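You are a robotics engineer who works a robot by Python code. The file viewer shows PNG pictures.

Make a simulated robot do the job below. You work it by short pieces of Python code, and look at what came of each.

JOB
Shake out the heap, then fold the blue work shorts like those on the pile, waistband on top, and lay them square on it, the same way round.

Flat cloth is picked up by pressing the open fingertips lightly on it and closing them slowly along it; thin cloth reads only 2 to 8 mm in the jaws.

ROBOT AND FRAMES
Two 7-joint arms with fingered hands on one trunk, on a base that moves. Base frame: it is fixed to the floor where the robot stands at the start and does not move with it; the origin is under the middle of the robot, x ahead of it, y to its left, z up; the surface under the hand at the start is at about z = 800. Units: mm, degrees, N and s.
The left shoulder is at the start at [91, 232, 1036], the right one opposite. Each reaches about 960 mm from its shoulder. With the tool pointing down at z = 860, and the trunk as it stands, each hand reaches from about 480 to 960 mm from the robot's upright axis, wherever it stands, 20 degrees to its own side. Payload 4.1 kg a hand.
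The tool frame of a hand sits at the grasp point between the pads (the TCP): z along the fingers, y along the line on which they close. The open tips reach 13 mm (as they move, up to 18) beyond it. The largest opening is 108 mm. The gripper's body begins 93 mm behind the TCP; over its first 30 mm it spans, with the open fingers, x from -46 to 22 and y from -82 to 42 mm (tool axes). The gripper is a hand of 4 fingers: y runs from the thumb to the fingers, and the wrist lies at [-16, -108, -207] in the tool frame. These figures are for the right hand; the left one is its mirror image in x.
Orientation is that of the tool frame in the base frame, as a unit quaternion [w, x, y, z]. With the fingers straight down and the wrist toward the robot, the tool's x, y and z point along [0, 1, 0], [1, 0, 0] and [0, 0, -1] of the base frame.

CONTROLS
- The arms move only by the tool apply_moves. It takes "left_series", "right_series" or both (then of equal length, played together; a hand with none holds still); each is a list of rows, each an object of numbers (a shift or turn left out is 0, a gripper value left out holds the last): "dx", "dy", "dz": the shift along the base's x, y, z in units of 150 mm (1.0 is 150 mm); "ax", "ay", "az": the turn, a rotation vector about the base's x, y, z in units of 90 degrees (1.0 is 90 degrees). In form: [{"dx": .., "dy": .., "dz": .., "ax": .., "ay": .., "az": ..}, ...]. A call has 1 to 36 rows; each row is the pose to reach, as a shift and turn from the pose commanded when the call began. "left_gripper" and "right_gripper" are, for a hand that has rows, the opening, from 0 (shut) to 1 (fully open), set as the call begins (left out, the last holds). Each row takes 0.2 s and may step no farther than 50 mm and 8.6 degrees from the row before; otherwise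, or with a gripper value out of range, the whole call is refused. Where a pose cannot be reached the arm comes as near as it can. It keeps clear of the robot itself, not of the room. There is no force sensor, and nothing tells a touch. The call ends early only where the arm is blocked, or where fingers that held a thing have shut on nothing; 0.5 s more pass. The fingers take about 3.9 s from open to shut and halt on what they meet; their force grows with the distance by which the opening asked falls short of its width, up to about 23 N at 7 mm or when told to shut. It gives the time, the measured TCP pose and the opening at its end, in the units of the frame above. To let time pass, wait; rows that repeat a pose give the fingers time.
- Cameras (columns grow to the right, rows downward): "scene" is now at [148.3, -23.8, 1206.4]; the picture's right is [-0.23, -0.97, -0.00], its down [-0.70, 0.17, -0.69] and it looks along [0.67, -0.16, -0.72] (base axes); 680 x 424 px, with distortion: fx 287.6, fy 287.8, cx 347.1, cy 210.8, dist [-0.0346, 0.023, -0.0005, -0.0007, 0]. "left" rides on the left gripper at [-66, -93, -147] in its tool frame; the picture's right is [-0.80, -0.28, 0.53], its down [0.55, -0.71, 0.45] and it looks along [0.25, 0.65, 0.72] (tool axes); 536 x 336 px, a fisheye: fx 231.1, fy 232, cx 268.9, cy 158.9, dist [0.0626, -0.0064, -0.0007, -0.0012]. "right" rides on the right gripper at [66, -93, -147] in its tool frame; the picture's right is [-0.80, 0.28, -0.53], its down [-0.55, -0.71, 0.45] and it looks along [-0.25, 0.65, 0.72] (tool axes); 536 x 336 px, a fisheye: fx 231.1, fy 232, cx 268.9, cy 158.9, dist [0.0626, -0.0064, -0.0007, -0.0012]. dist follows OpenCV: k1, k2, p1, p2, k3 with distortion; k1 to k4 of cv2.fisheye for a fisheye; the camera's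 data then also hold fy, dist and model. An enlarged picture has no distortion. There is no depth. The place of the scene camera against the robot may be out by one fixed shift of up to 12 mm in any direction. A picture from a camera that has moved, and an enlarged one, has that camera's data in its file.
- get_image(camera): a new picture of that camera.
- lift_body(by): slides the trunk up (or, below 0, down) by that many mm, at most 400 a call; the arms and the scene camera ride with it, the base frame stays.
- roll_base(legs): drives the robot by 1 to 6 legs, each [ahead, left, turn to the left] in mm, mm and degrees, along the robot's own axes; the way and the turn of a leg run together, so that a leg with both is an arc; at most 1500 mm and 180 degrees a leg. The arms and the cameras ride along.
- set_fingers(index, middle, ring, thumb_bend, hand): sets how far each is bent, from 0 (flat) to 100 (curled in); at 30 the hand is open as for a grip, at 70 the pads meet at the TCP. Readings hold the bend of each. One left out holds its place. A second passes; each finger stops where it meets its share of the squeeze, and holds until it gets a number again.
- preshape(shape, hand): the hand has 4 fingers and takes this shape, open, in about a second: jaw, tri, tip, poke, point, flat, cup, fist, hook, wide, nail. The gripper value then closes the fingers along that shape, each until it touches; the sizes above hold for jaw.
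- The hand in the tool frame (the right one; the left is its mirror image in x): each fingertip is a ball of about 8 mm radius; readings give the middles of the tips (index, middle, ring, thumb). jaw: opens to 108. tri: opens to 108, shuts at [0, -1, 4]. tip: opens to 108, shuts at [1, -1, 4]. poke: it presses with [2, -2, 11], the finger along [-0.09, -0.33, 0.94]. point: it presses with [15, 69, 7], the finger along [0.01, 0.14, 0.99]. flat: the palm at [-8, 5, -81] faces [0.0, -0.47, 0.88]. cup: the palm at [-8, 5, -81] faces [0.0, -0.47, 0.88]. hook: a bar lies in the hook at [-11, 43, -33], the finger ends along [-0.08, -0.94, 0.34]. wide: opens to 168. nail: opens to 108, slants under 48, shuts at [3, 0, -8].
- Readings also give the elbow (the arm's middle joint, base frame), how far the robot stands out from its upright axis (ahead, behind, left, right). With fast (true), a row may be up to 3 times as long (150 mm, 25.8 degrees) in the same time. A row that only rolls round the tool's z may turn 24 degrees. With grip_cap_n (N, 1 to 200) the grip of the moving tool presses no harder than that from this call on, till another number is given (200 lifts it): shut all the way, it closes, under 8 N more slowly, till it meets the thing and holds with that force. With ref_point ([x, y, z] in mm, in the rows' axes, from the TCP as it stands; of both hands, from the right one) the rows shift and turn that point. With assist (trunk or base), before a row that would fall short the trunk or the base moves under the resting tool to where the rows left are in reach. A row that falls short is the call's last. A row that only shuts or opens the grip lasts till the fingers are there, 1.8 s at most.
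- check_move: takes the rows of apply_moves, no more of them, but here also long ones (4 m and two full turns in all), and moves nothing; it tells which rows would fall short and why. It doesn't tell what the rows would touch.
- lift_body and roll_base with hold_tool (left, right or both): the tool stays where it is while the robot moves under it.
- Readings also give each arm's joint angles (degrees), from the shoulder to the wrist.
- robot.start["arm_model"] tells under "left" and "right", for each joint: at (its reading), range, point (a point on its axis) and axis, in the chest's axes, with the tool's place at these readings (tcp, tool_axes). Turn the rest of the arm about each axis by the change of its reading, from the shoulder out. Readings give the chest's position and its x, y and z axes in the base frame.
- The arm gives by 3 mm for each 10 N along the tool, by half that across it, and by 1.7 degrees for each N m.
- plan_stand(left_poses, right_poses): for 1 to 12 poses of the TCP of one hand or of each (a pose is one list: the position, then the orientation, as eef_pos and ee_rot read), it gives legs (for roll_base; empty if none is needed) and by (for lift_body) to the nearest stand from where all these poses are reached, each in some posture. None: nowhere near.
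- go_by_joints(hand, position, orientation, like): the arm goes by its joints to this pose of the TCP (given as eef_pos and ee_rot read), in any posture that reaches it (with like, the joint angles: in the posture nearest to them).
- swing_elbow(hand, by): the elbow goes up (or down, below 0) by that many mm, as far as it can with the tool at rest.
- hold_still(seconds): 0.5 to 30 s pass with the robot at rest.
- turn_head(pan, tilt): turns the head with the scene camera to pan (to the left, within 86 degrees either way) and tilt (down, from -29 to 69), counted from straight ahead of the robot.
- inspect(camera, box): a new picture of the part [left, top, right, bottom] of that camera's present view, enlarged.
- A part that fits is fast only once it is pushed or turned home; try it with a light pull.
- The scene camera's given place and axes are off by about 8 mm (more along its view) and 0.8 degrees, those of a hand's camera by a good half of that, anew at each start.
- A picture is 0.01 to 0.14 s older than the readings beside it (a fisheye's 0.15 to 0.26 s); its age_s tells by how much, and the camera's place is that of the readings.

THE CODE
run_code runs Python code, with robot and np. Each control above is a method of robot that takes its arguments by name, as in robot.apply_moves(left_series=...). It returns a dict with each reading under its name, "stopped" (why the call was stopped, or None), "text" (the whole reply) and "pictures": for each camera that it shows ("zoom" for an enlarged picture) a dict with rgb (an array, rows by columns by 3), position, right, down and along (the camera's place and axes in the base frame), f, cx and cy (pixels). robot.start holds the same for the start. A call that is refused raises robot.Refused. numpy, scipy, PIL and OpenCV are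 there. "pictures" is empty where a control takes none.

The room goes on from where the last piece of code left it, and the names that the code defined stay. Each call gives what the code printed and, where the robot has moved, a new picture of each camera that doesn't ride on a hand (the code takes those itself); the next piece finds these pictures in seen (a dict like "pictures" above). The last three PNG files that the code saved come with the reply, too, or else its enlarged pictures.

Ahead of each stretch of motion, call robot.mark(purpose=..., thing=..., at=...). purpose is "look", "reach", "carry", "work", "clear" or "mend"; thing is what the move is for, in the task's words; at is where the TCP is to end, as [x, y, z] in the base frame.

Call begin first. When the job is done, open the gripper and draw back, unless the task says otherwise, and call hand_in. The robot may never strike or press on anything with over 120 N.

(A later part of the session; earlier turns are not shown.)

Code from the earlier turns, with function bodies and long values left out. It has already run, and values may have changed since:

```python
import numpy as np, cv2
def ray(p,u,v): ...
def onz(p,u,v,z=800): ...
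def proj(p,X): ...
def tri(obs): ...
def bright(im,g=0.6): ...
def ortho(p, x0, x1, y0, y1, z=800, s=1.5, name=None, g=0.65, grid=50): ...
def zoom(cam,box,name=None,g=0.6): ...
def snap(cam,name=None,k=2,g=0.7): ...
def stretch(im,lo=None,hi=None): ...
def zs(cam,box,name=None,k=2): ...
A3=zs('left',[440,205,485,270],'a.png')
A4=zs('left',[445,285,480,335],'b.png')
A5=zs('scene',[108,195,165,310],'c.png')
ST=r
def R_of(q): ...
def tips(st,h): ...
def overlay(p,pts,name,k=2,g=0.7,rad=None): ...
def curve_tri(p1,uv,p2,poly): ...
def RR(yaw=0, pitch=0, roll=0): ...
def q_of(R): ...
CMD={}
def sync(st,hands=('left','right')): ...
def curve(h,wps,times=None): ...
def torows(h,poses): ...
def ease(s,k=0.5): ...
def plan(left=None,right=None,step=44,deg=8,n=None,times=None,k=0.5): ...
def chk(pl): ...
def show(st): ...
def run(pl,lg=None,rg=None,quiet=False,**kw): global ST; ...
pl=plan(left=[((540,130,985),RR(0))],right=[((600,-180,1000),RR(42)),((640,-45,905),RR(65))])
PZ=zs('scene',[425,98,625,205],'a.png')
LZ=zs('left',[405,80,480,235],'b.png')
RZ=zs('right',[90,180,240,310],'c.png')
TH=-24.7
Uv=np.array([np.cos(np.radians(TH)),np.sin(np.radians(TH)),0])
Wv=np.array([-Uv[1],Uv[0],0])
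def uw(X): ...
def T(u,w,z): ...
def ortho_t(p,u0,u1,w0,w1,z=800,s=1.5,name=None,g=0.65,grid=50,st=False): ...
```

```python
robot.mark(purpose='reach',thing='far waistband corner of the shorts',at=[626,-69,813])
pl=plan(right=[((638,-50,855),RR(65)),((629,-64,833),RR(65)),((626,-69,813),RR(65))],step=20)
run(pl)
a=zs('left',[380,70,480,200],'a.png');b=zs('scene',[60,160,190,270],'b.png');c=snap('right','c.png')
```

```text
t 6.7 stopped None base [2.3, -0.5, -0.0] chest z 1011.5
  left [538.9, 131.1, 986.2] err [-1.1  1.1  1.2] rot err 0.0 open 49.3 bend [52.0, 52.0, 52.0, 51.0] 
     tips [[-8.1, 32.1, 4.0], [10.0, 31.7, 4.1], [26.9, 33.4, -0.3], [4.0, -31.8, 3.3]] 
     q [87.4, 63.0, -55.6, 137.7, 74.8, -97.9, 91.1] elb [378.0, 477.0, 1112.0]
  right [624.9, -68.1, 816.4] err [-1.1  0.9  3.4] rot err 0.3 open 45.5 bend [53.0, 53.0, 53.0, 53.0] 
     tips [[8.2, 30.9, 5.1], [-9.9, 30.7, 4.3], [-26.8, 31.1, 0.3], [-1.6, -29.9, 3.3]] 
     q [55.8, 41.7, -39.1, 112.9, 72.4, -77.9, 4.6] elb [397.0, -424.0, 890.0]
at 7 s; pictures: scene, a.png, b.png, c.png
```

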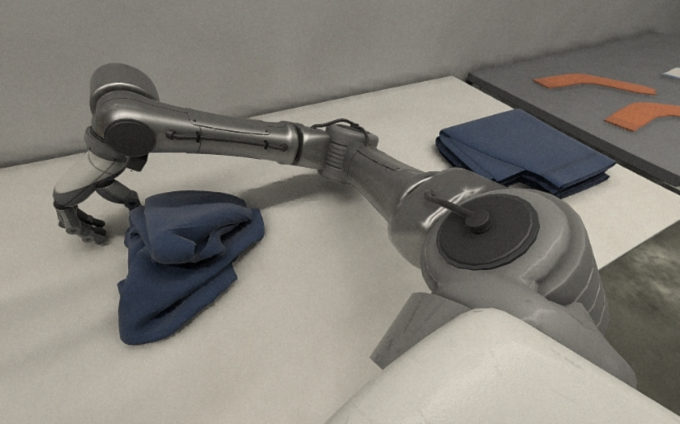

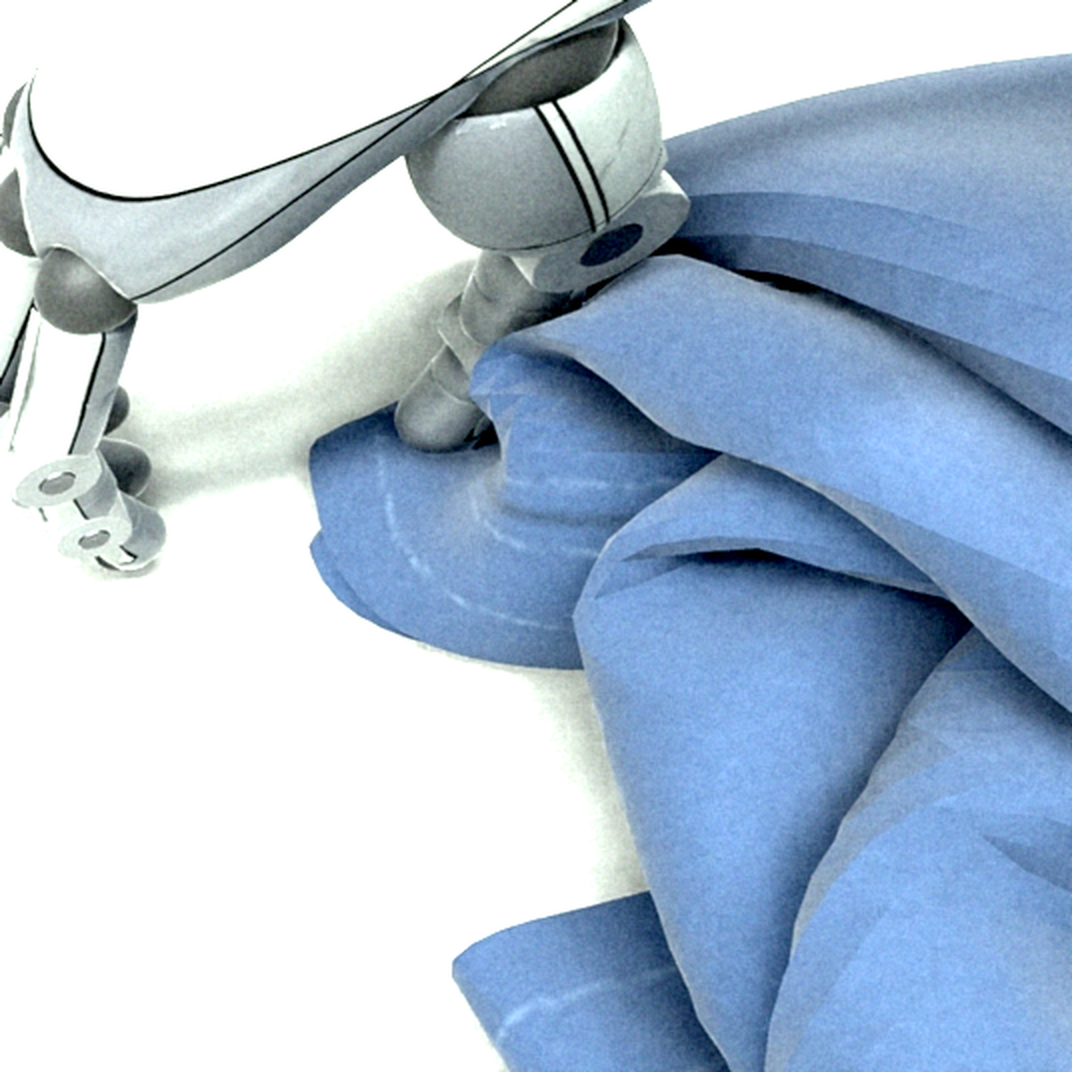

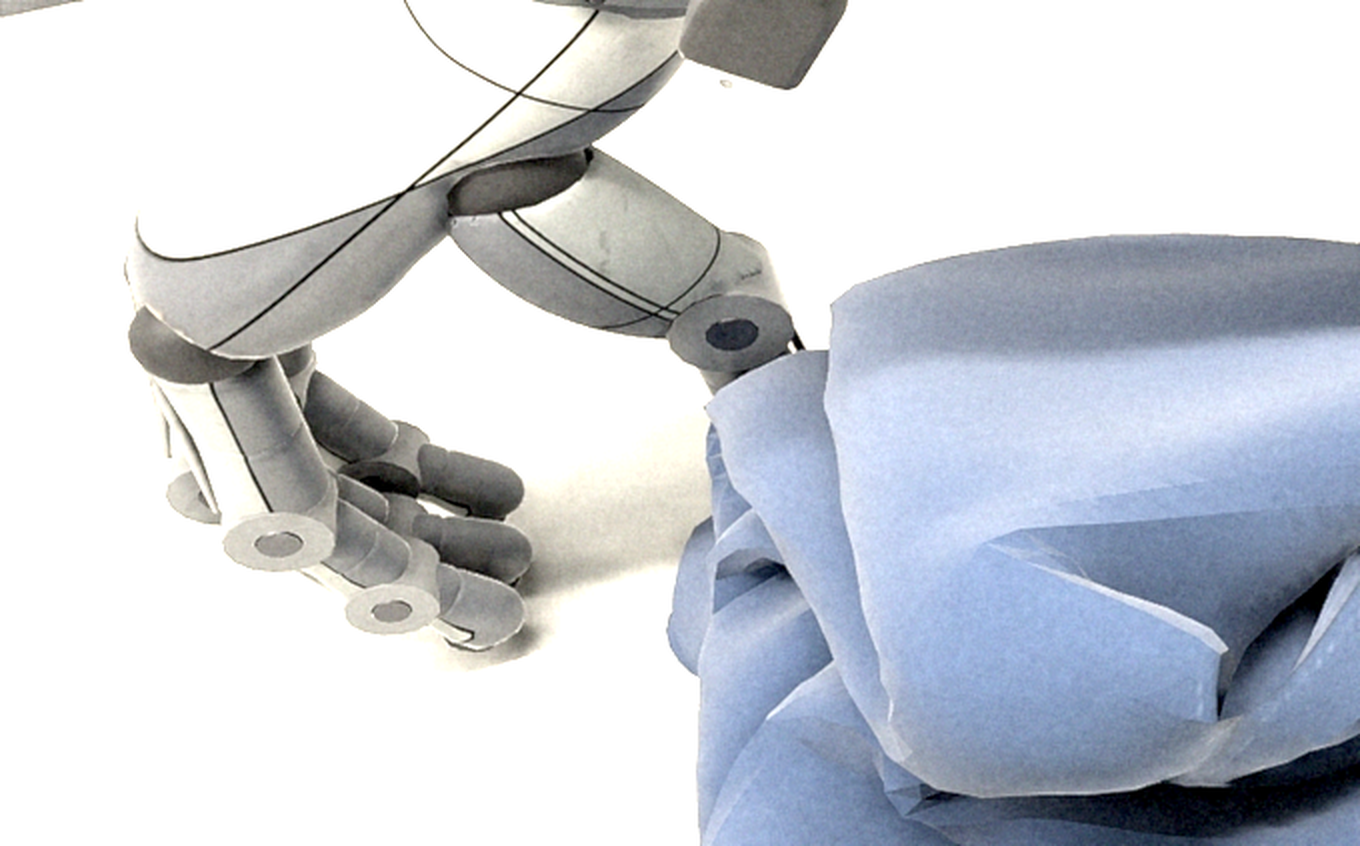

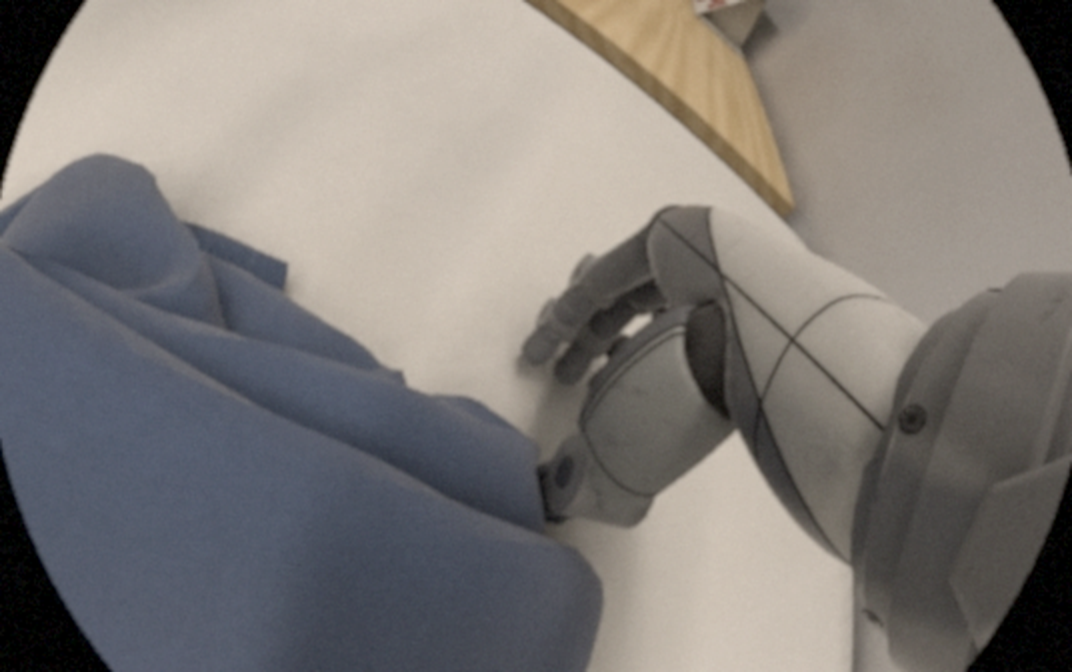

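```python
def pinch(spec,n=10,**kw):
    # spec: hand -> (shift along tool y, z_end)
    pl={}
    for h,(sh,z) in spec.items():
        p,R=CMD[h];y=R.apply([0,1,0]);y[2]=0;y/=np.linalg.norm(y);L=[]
        for i in range(n):
            q=p+y*sh*min(1,(i+1)/(n-2));q[2]=p[2]+(z-p[2])*min(1,(i+1)/2);L.append((q,R))
        pl[h]=L
    return run(pl,lg=0 if 'left' in spec else None,rg=0 if 'right' in spec else None,**kw)
robot.mark(purpose='reach',thing='far waistband corner of the shorts',at=[619,-83,811])
pinch({'right':(-15,810.5)})
a=zs('left',[380,70,480,200],'a.png');c=snap('right','c.png')
```

```text
t 9.1 stopped None base [2.3, -0.5, -0.0] chest z 1011.4
  left [538.9, 130.8, 986.1] err [-1.1  0.8  1.1] rot err 0.2 open 49.3 bend [52.0, 52.0, 52.0, 51.0] 
     tips [[-8.1, 32.1, 4.0], [10.0, 31.7, 4.1], [26.9, 33.4, -0.3], [4.0, -31.8, 3.3]] 
     q [87.4, 63.0, -55.7, 137.6, 74.8, -97.9, 91.1] elb [378.0, 477.0, 1112.0]
  right [618.8, -81.6, 816.9] err [-0.9  1.   6.4] rot err 0.3 open 0.0 bend [70.0, 71.0, 71.0, 70.0] 
     tips [[9.0, 0.4, 4.4], [-10.0, 0.6, 4.1], [-27.6, 0.7, 0.6], [1.3, -8.5, 2.7]] 
     q [54.6, 43.4, -38.2, 114.5, 73.3, -77.9, 4.3] elb [389.0, -436.0, 890.0]
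at 9 s; pictures: scene, a.png, c.png
```

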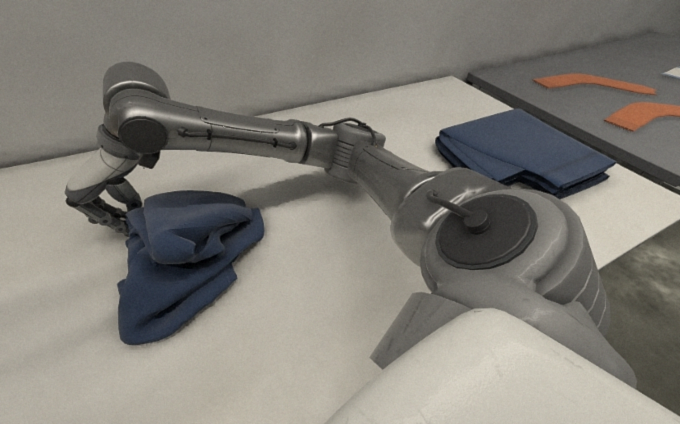

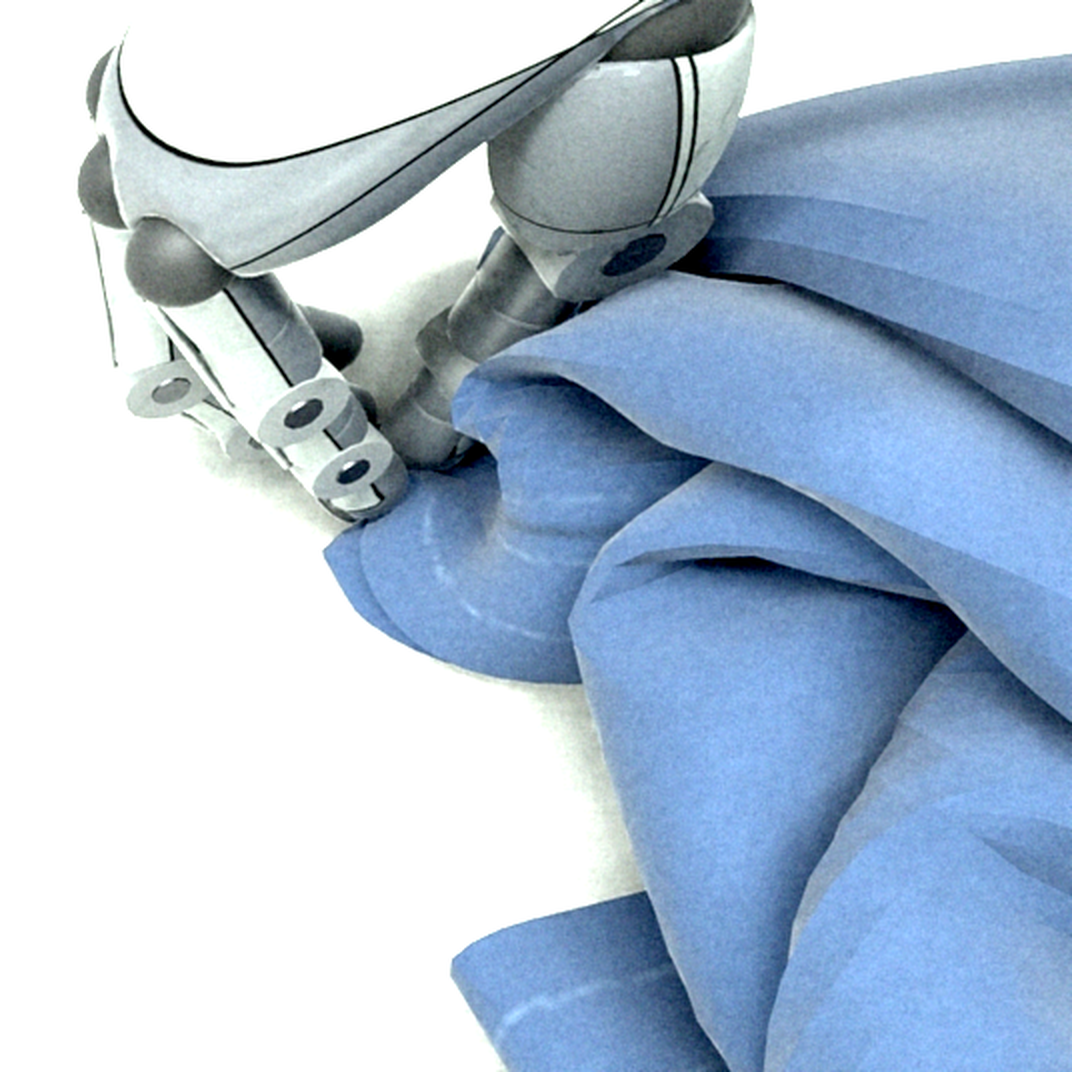

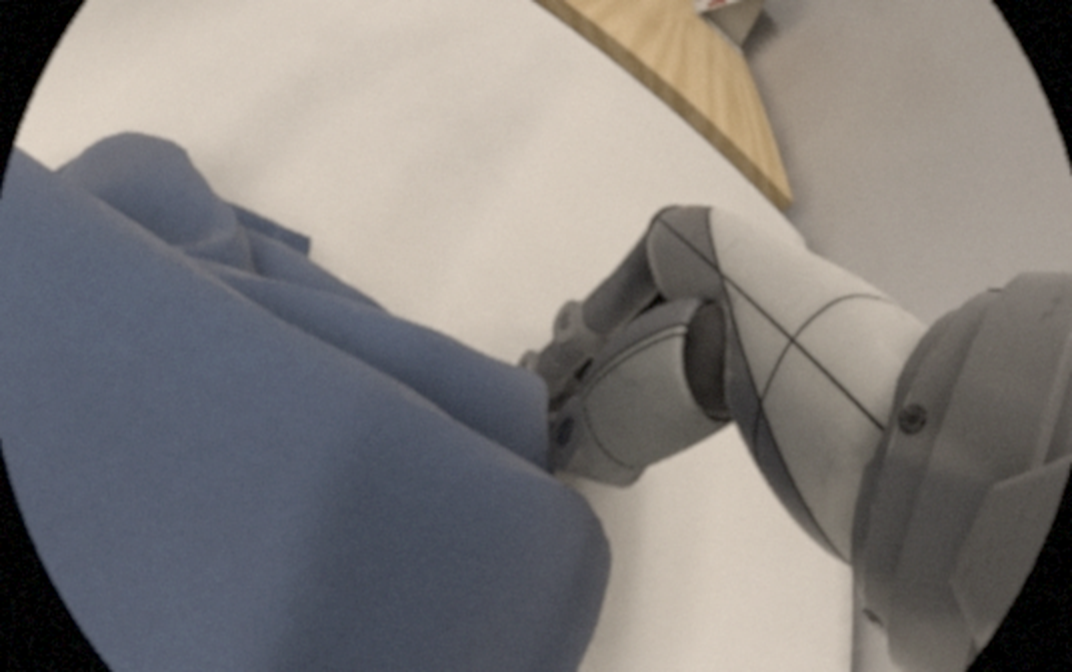

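```python
robot.mark(purpose='carry',thing='far waistband corner of the shorts',at=[630,-78,860])
run(plan(right=[((630,-78,860),RR(65))],step=12))
a=zs('left',[380,70,480,200],'a.png');c=snap('right','c.png');b=zs('scene',[60,160,190,270],'b.png')
```

```text
t 10.8 stopped None base [2.3, -0.5, -0.0] chest z 1011.6
  left [539.3, 130.9, 986.0] err [-0.7  0.9  1. ] rot err 0.1 open 49.3 bend [52.0, 52.0, 52.0, 51.0] 
     tips [[-8.1, 32.1, 4.0], [10.0, 31.7, 4.1], [26.9, 33.4, -0.3], [4.0, -31.8, 3.3]] 
     q [87.4, 63.0, -55.6, 137.7, 74.8, -97.9, 91.1] elb [378.0, 477.0, 1112.0]
  right [629.2, -76.6, 862.2] err [-0.8  1.4  2.2] rot err 0.2 open 0.0 bend [69.0, 73.0, 71.0, 72.0] 
     tips [[10.6, 6.8, 4.7], [-10.2, -2.4, 1.0], [-26.7, 3.7, 1.0], [2.0, -0.8, 1.0]] 
     q [59.3, 42.6, -35.7, 112.1, 76.8, -81.5, 4.9] elb [406.0, -424.0, 915.0]
at 11 s; pictures: scene, a.png, c.png, b.png
```

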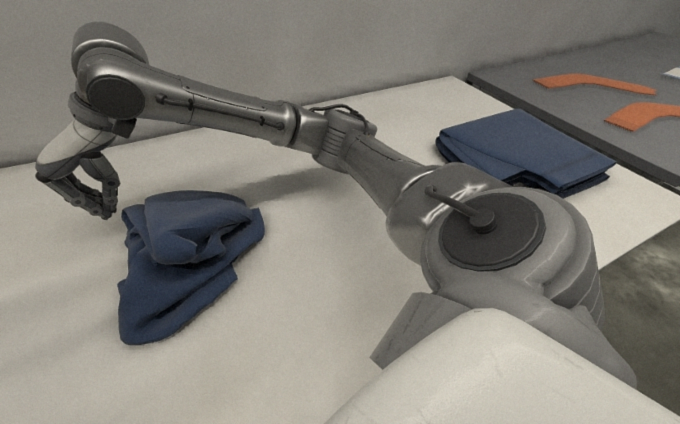

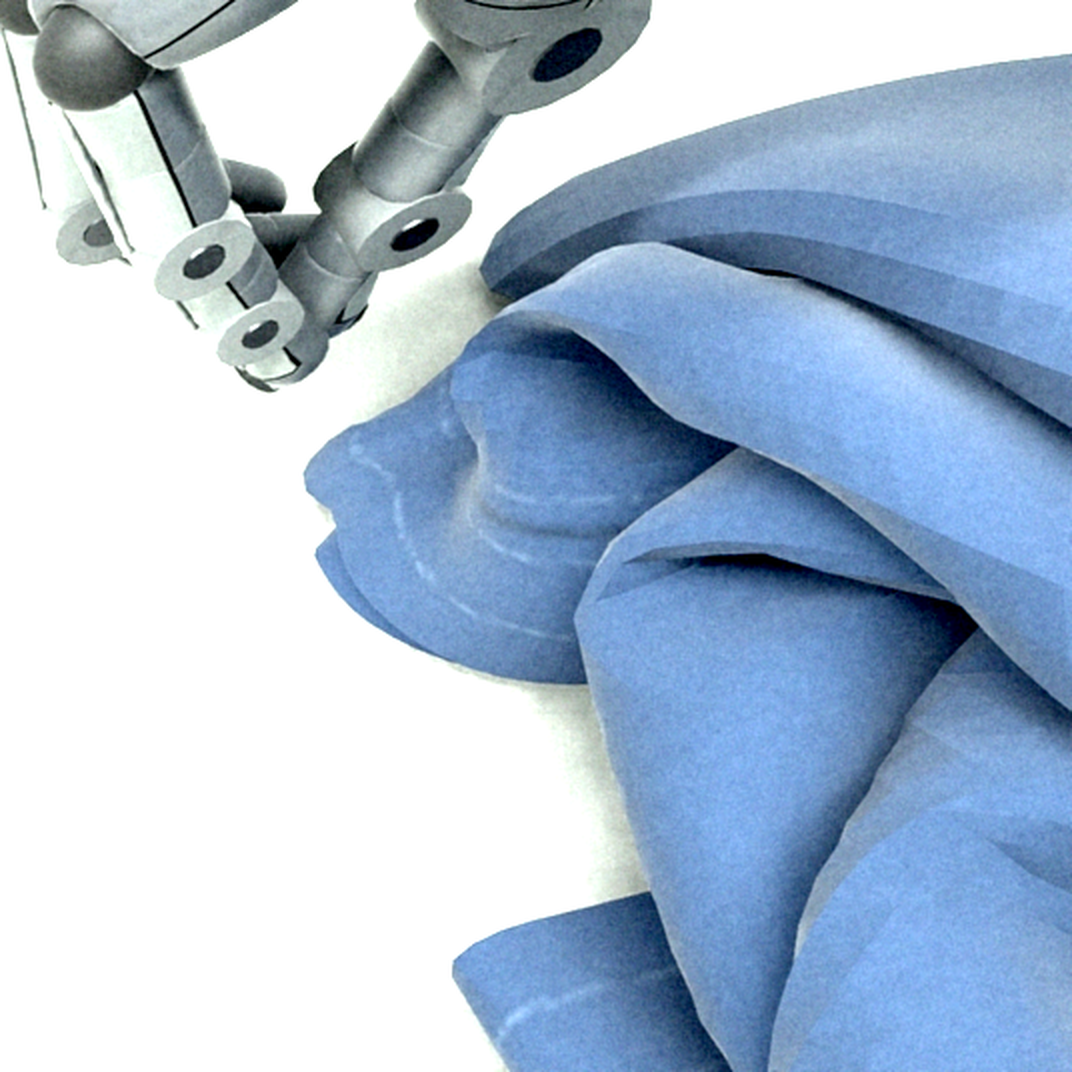

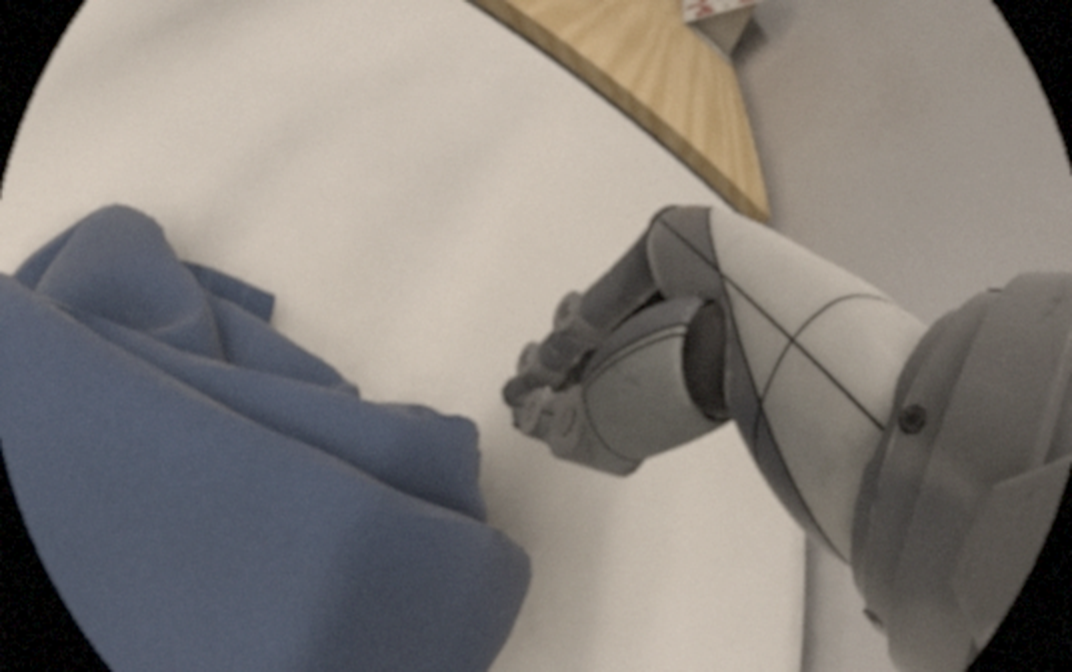

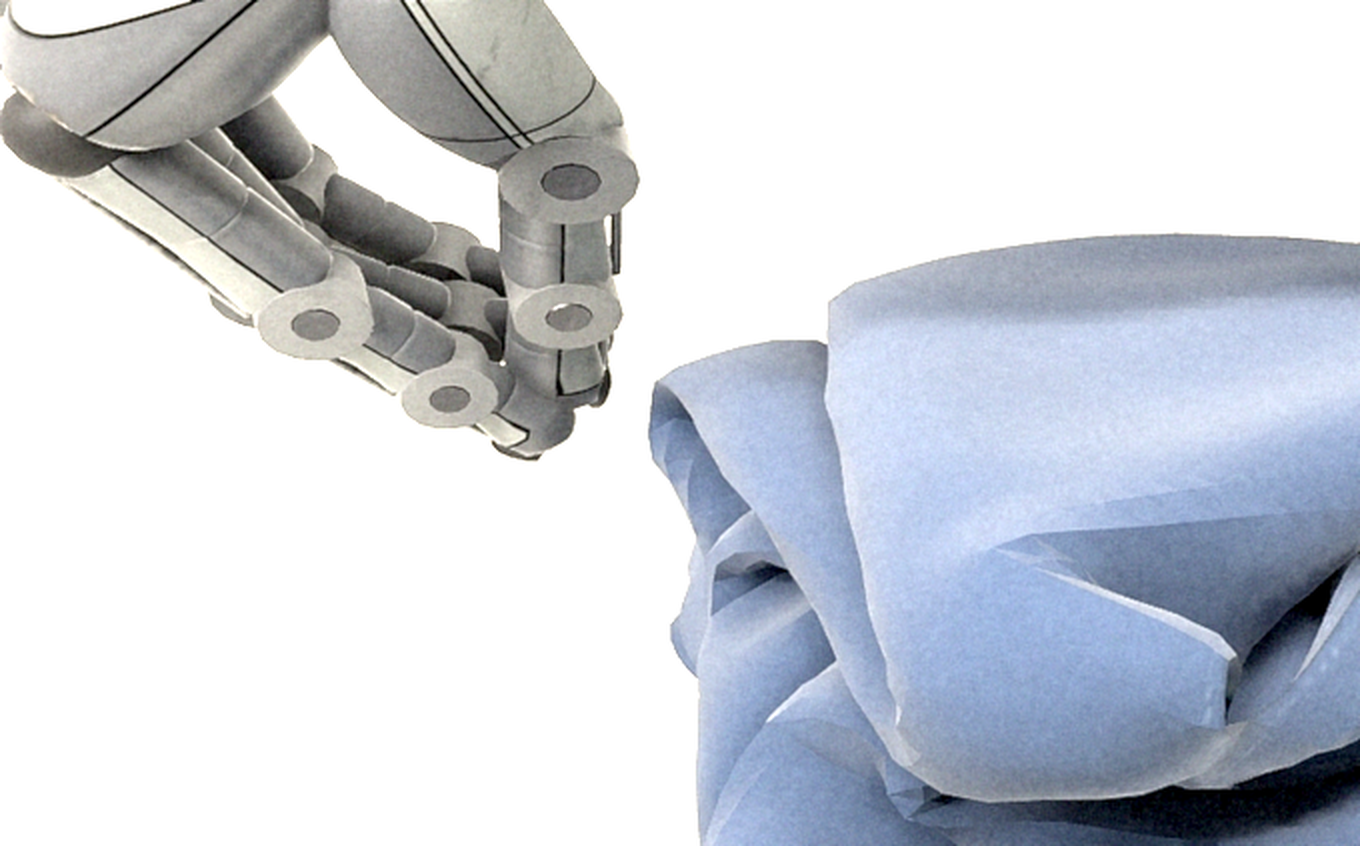

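```python
La=a;Sb=b
Rb=zs('right',[160,175,280,300],'a.png')
Lb=zs('left',[405,95,465,150],'b.png')
print(Rb['position'],Lb['position'])
```

```text
[ 530.5 -132.1 1009.1] [ 447.5   66.3 1134.5]
at 11 s; pictures: a.png, b.png
```

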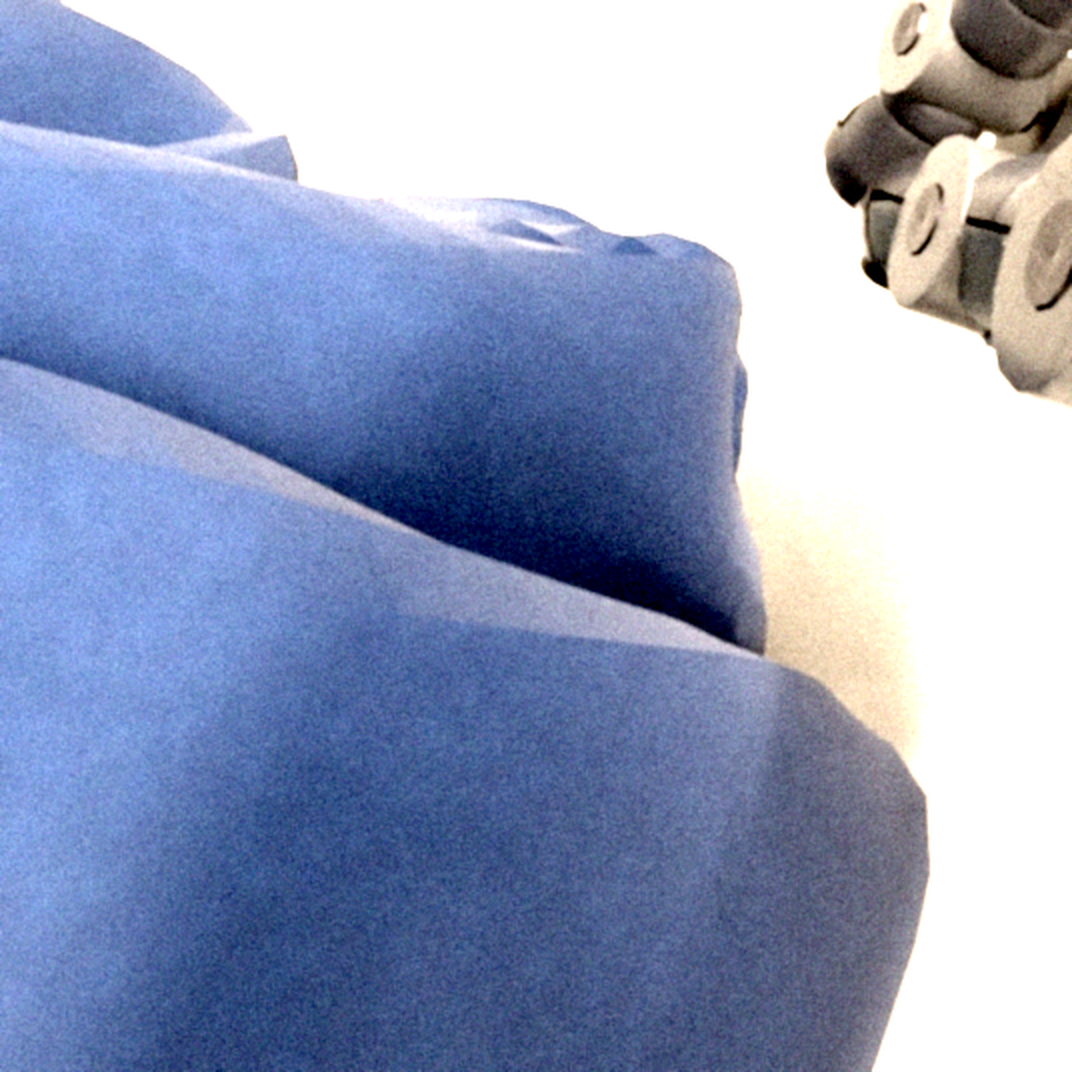

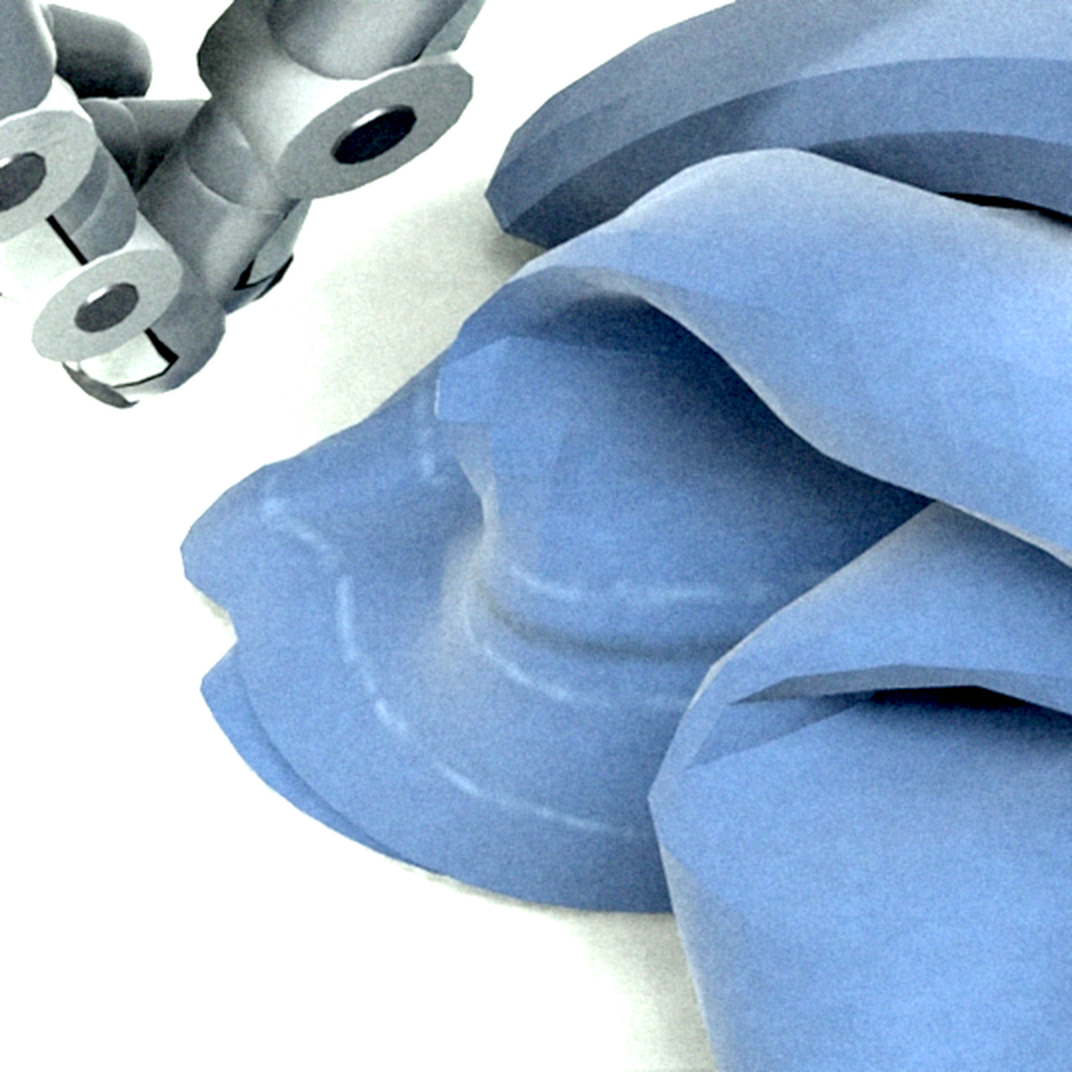

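```python
sil=np.array([(183,550),(265,468),(350,430),(440,355),(520,272),(620,215),(700,165),(790,150)])/2
for uv in [(735,275),(740,330),(745,380),(738,470),(760,560),(765,640)]:
    print(uv,curve_tri(Rb,np.array(uv)/2,Lb,sil),'z805:',onz(Rb,*np.array(uv)/2,805).round(),'z850:',onz(Rb,*np.array(uv)/2,850).round())
print('scene')
for uv in [(655,385),(652,450),(700,355),(760,342),(820,345)]:
    print(uv,curve_tri(Sb,np.array(uv)/2,Lb,sil))
lip=np.array([(490,520),(470,470),(437,415),(440,365),(500,335),(600,285),(700,335),(830,450),(935,500)])/2
for uv in [(400,197),(520,200),(670,235),(730,265)]:
    print('lip',uv,curve_tri(Rb,np.array(uv)/2,Lb,lip))
print('flap corner',tri([(Rb,925/2,810/2),(Lb,490/2,190/2)]))
fl=np.array([(545,245),(700,170),(790,150),(940,190),(1070,220)])/2
for uv in [(765,660),(600,600),(420,535),(200,430)]:
    print('flap edge',uv,curve_tri(Rb,np.array(uv)/2,Lb,fl))
print('corner',onz(Lb,183/2,550/2,806).round())
```

```text
(735, 275) (array([586.7, -95.3, 894.2]), array([0., 0.])) z805: [630. -67. 805.] z850: [608. -81. 850.]
(740, 330) (array([589.3, -98.3, 889.7]), array([0., 0.])) z805: [631. -74. 805.] z850: [609. -87. 850.]
(745, 380) (array([ 591.8, -101.2,  885.4]), array([0., 0.])) z805: [632. -81. 805.] z850: [609. -92. 850.]
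(738, 470) (array([ 595.1, -106.9,  877.9]), array([0.4, 0.4])) z805: [630. -93. 805.] z850: [ 608. -102.  850.]
(760, 560) (array([ 601.2, -112.8,  868.7]), array([0., 0.])) z805: [ 633. -104.  805.] z850: [ 611. -110.  850.]
(765, 640) (array([ 605.6, -118.7,  860.6]), array([0., 0.])) z805: [ 634. -114.  805.] z850: [ 611. -118.  850.]
scene
(655, 385) (array([602.3, -84.5, 872.3]), array([0., 0.]))
(652, 450) (array([608.8, -76.5, 853.8]), array([0.1, 0.1]))
(700, 355) (array([601.8, -94.3, 874. ]), array([0., 0.]))
(760, 342) (array([ 605.9, -104.8,  867.2]), array([0.1, 0.1]))
(820, 345) (array([ 613.7, -114.4,  854. ]), array([0., 0.]))
lip (400, 197) (array([564.9, -85.7, 876.9]), array([0.1, 0.1]))
lip (520, 200) (array([574.2, -85.6, 879.1]), array([0., 0.]))
lip (670, 235) (array([598.6, -78.9, 854.3]), array([0.1, 0.1]))
lip (730, 265) (array([596. , -88. , 874.3]), array([0., 0.]))
flap corner (array([ 656.2, -134.2,  804.8]), array([0.1, 0.1]))
flap edge (765, 660) (array([ 606.8, -120.1,  858.4]), array([0.1, 0.1]))
flap edge (600, 600) (array([ 585.6, -116. ,  870.1]), array([0., 0.]))
flap edge (420, 535) (array([ 570.4, -111.7,  879.6]), array([2.7, 2.7]))
flap edge (200, 430) (array([ 557.9, -104.5,  892.2]), array([9., 9.]))
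corner [634. -75. 806.]
at 11 s; pictures: none, as the robot has not moved
```

```python
robot.mark(purpose='mend',thing='far waistband corner of the shorts',at=[617,-90,812])
pl=plan(right=[((630,-86,885),RR(95)),((620,-90,865),RR(105)),((618,-90,812),RR(105))],step=16,deg=7)
chk(pl)
run(pl,rg=0.38)
a=zs('left',[380,70,480,200],'a.png');c=snap('right','c.png');b=zs('scene',[60,160,190,270],'b.png')
```

```text
16 rows: every row is in reach
right fingertips at the last pose, as now bent (base frame): [[606.0, -86.0, 809.0], [627.0, -88.0, 813.0], [642.0, -78.0, 813.0], [615.0, -90.0, 813.0]]
t 14.3 stopped None base [2.3, -0.5, -0.0] chest z 1011.6
  left [539.2, 130.9, 986.0] err [-0.8  0.9  1. ] rot err 0.2 open 49.3 bend [52.0, 52.0, 52.0, 51.0] 
     tips [[-8.1, 32.1, 4.0], [10.0, 31.7, 4.1], [26.9, 33.4, -0.3], [4.0, -31.8, 3.3]] 
     q [87.4, 63.0, -55.6, 137.7, 74.8, -97.9, 91.1] elb [378.0, 477.0, 1112.0]
  right [617.0, -88.4, 814.7] err [-1.   1.6  2.7] rot err 0.4 open 40.9 bend [55.0, 54.0, 55.0, 54.0] 
     tips [[9.1, 28.1, 4.0], [-11.0, 28.9, 4.7], [-27.0, 27.5, -0.2], [-1.6, -29.0, 3.2]] 
     q [59.4, 38.7, -34.2, 98.1, 98.1, -90.7, -41.0] elb [414.0, -402.0, 904.0]
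at 14 s; pictures: scene, a.png, c.png, b.png
```

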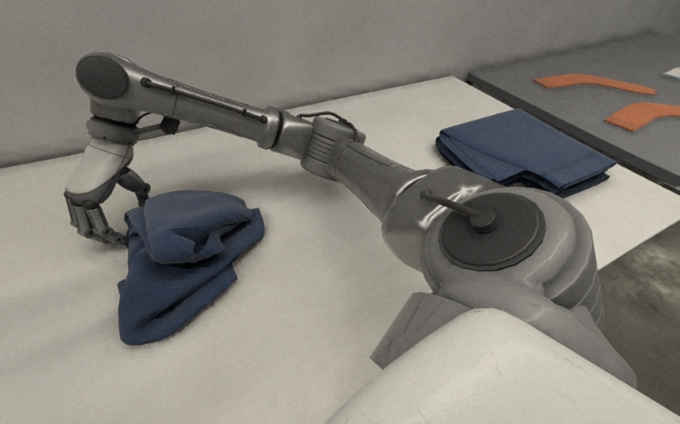

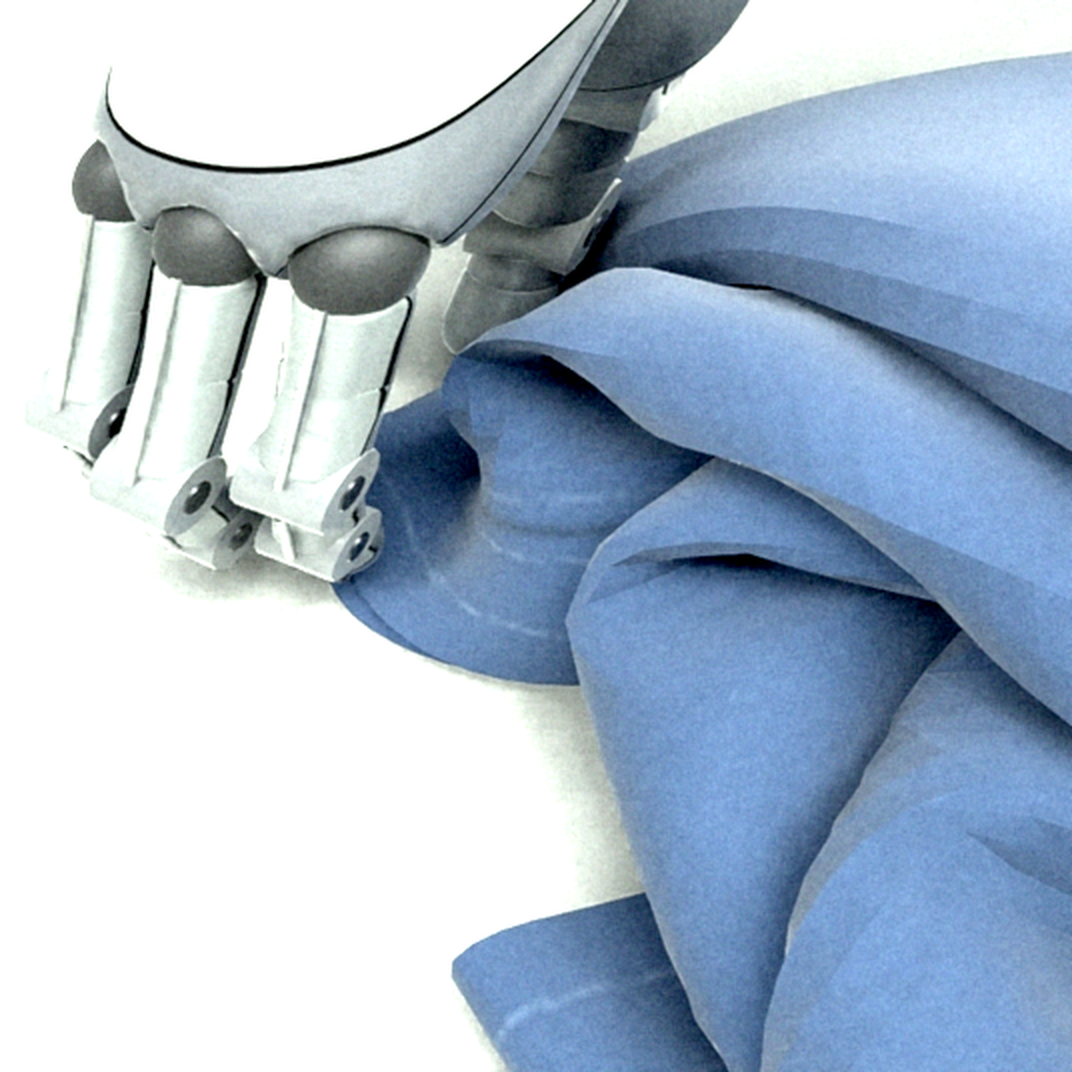

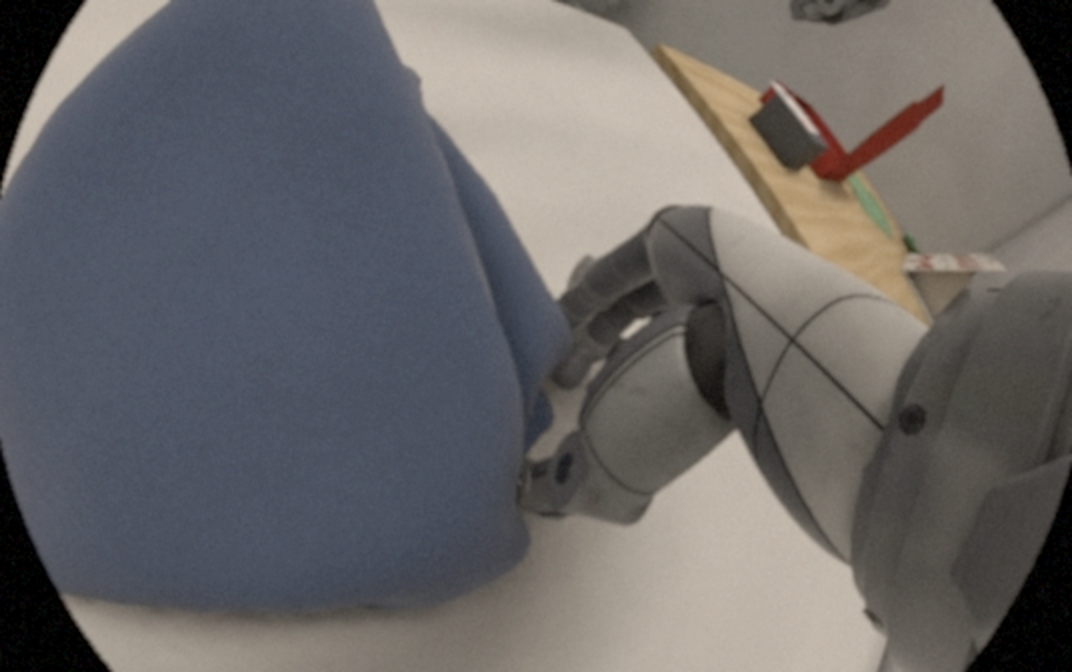

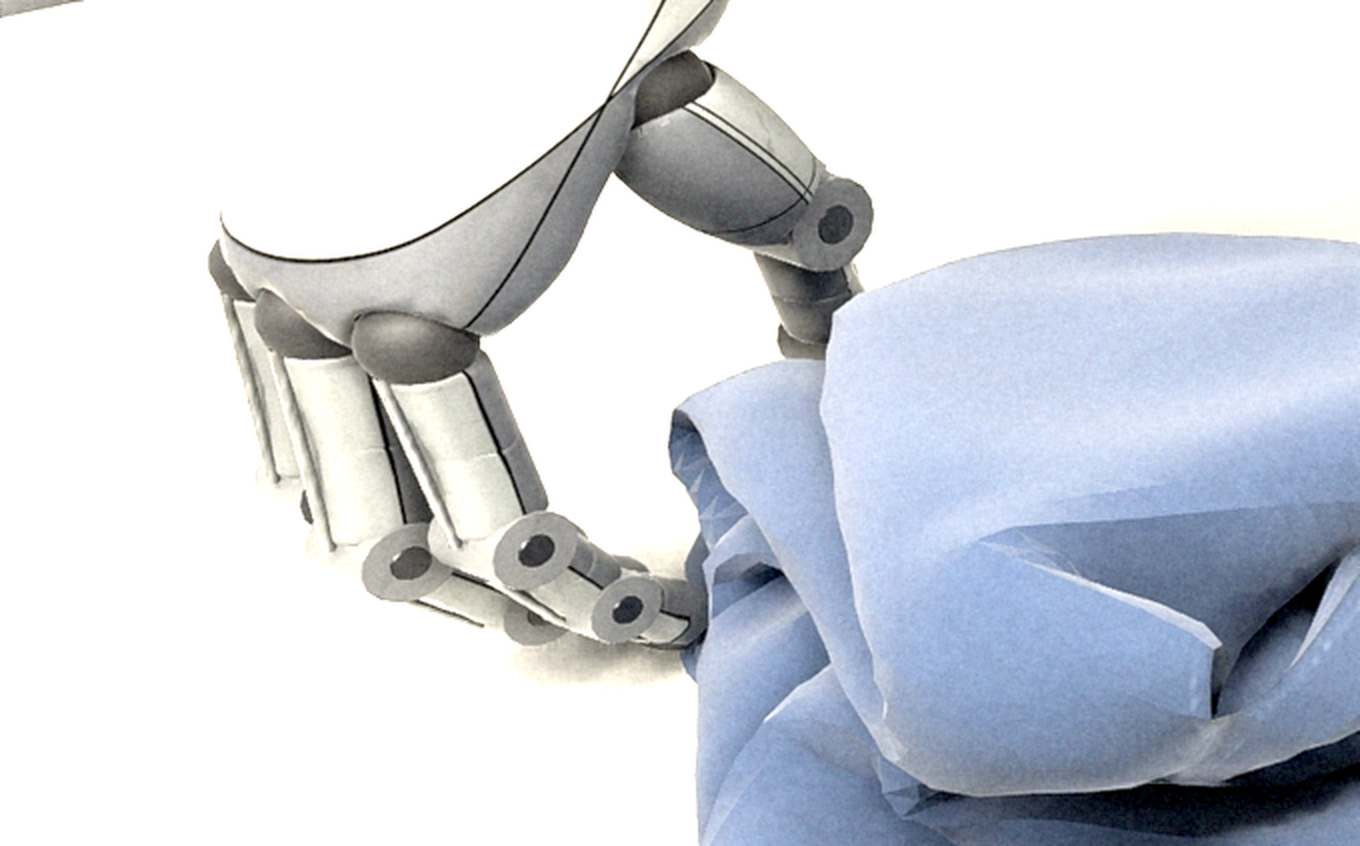

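```python
print(tips(ST,'right').round(1), proj(a,tips(ST,'right'))*2)
for uv in [(385,415),(440,392),(445,375),(465,348),(480,470),(490,530),(335,590)]:
    print(uv,[onz(a,*np.array(uv)/2,z).round() for z in (806,825,845)])
d=zs('right',[240,160,310,275],'a.png')
im=stretch(d['rgb']);q=dict(d);q['rgb']=im
overlay(q,tips(ST,'right'),'a.png',g=1,rad=8)
```

```text
[[ 601.   -63.6  810.9]
 [ 620.2  -57.6  810.2]
 [ 636.   -54.9  815. ]
 [ 626.  -116.   811.3]] [[368.07838505 579.94705858]
 [275.00860368 543.27418347]
 [212.09530922 496.61174071]
 [516.36952229 366.80542505]]
(385, 415) [array([636., -95., 806.]), array([625., -86., 825.]), array([613., -76., 845.])]
(440, 392) [array([ 633., -106.,  806.]), array([623., -96., 825.]), array([611., -85., 845.])]
(445, 375) [array([ 637., -109.,  806.]), array([626., -99., 825.]), array([614., -89., 845.])]
(465, 348) [array([ 640., -117.,  806.]), array([ 629., -106.,  825.]), array([617., -95., 845.])]
(480, 470) [array([612., -97., 806.]), array([603., -88., 825.]), array([593., -78., 845.])]
(490, 530) [array([599., -88., 806.]), array([590., -79., 825.]), array([581., -70., 845.])]
(335, 590) [array([605., -60., 806.]), array([596., -52., 825.]), array([586., -45., 845.])]
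at 14 s; pictures: a.png
```

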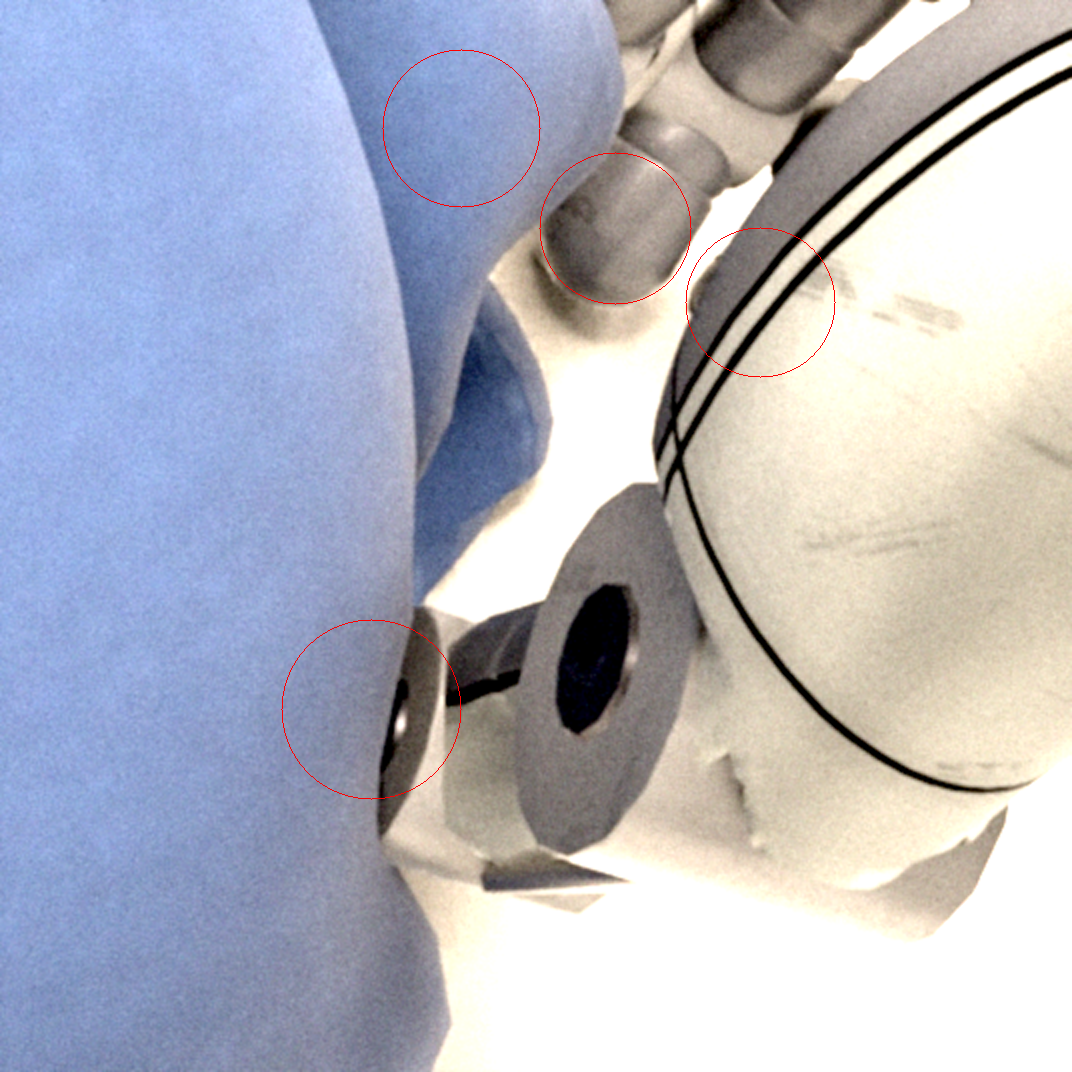

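```python
for uv in [(550,420),(535,470),(420,600),(490,285)]: print(uv,onz(d,*np.array(uv)/2,805).round())
CAL_L=[(a,(485/2,325/2),tips(ST,'right')[3])]
robot.mark(purpose='mend',thing='far waistband corner of the shorts',at=[602,-94,812])
run(plan(right=[((611,-92,815.5),None),((602,-94,813),None)],step=7),quiet=True)
pinch({'right':(0,812)},n=9)
a=zs('left',[380,70,480,200],'a.png');d=zs('right',[230,150,320,275],'b.png')
```

```text
(550, 420) [627. -77. 805.]
(535, 470) [629. -83. 805.]
(420, 600) [ 626. -102.  805.]
(490, 285) [614. -70. 805.]
t 19.9 stopped None base [2.3, -0.5, -0.0] chest z 1011.6
  left [539.1, 130.9, 986.0] err [-0.9  0.9  1. ] rot err 0.2 open 49.3 bend [52.0, 52.0, 52.0, 51.0] 
     tips [[-8.1, 32.1, 4.0], [10.0, 31.7, 4.1], [26.9, 33.4, -0.3], [4.0, -31.8, 3.3]] 
     q [87.4, 63.0, -55.6, 137.7, 74.8, -97.9, 91.1] elb [378.0, 477.0, 1112.0]
  right [600.9, -93.2, 815.5] err [-1.1  0.8  3.5] rot err 0.4 open 0.0 bend [70.0, 71.0, 72.0, 67.0] 
     tips [[8.1, 6.6, 4.0], [-10.5, 4.1, 5.4], [-26.5, -0.3, 0.2], [0.5, -9.6, 2.2]] 
     q [57.9, 40.2, -33.6, 102.1, 98.5, -90.4, -39.0] elb [407.0, -414.0, 900.0]
at 20 s; pictures: scene, a.png, b.png
```

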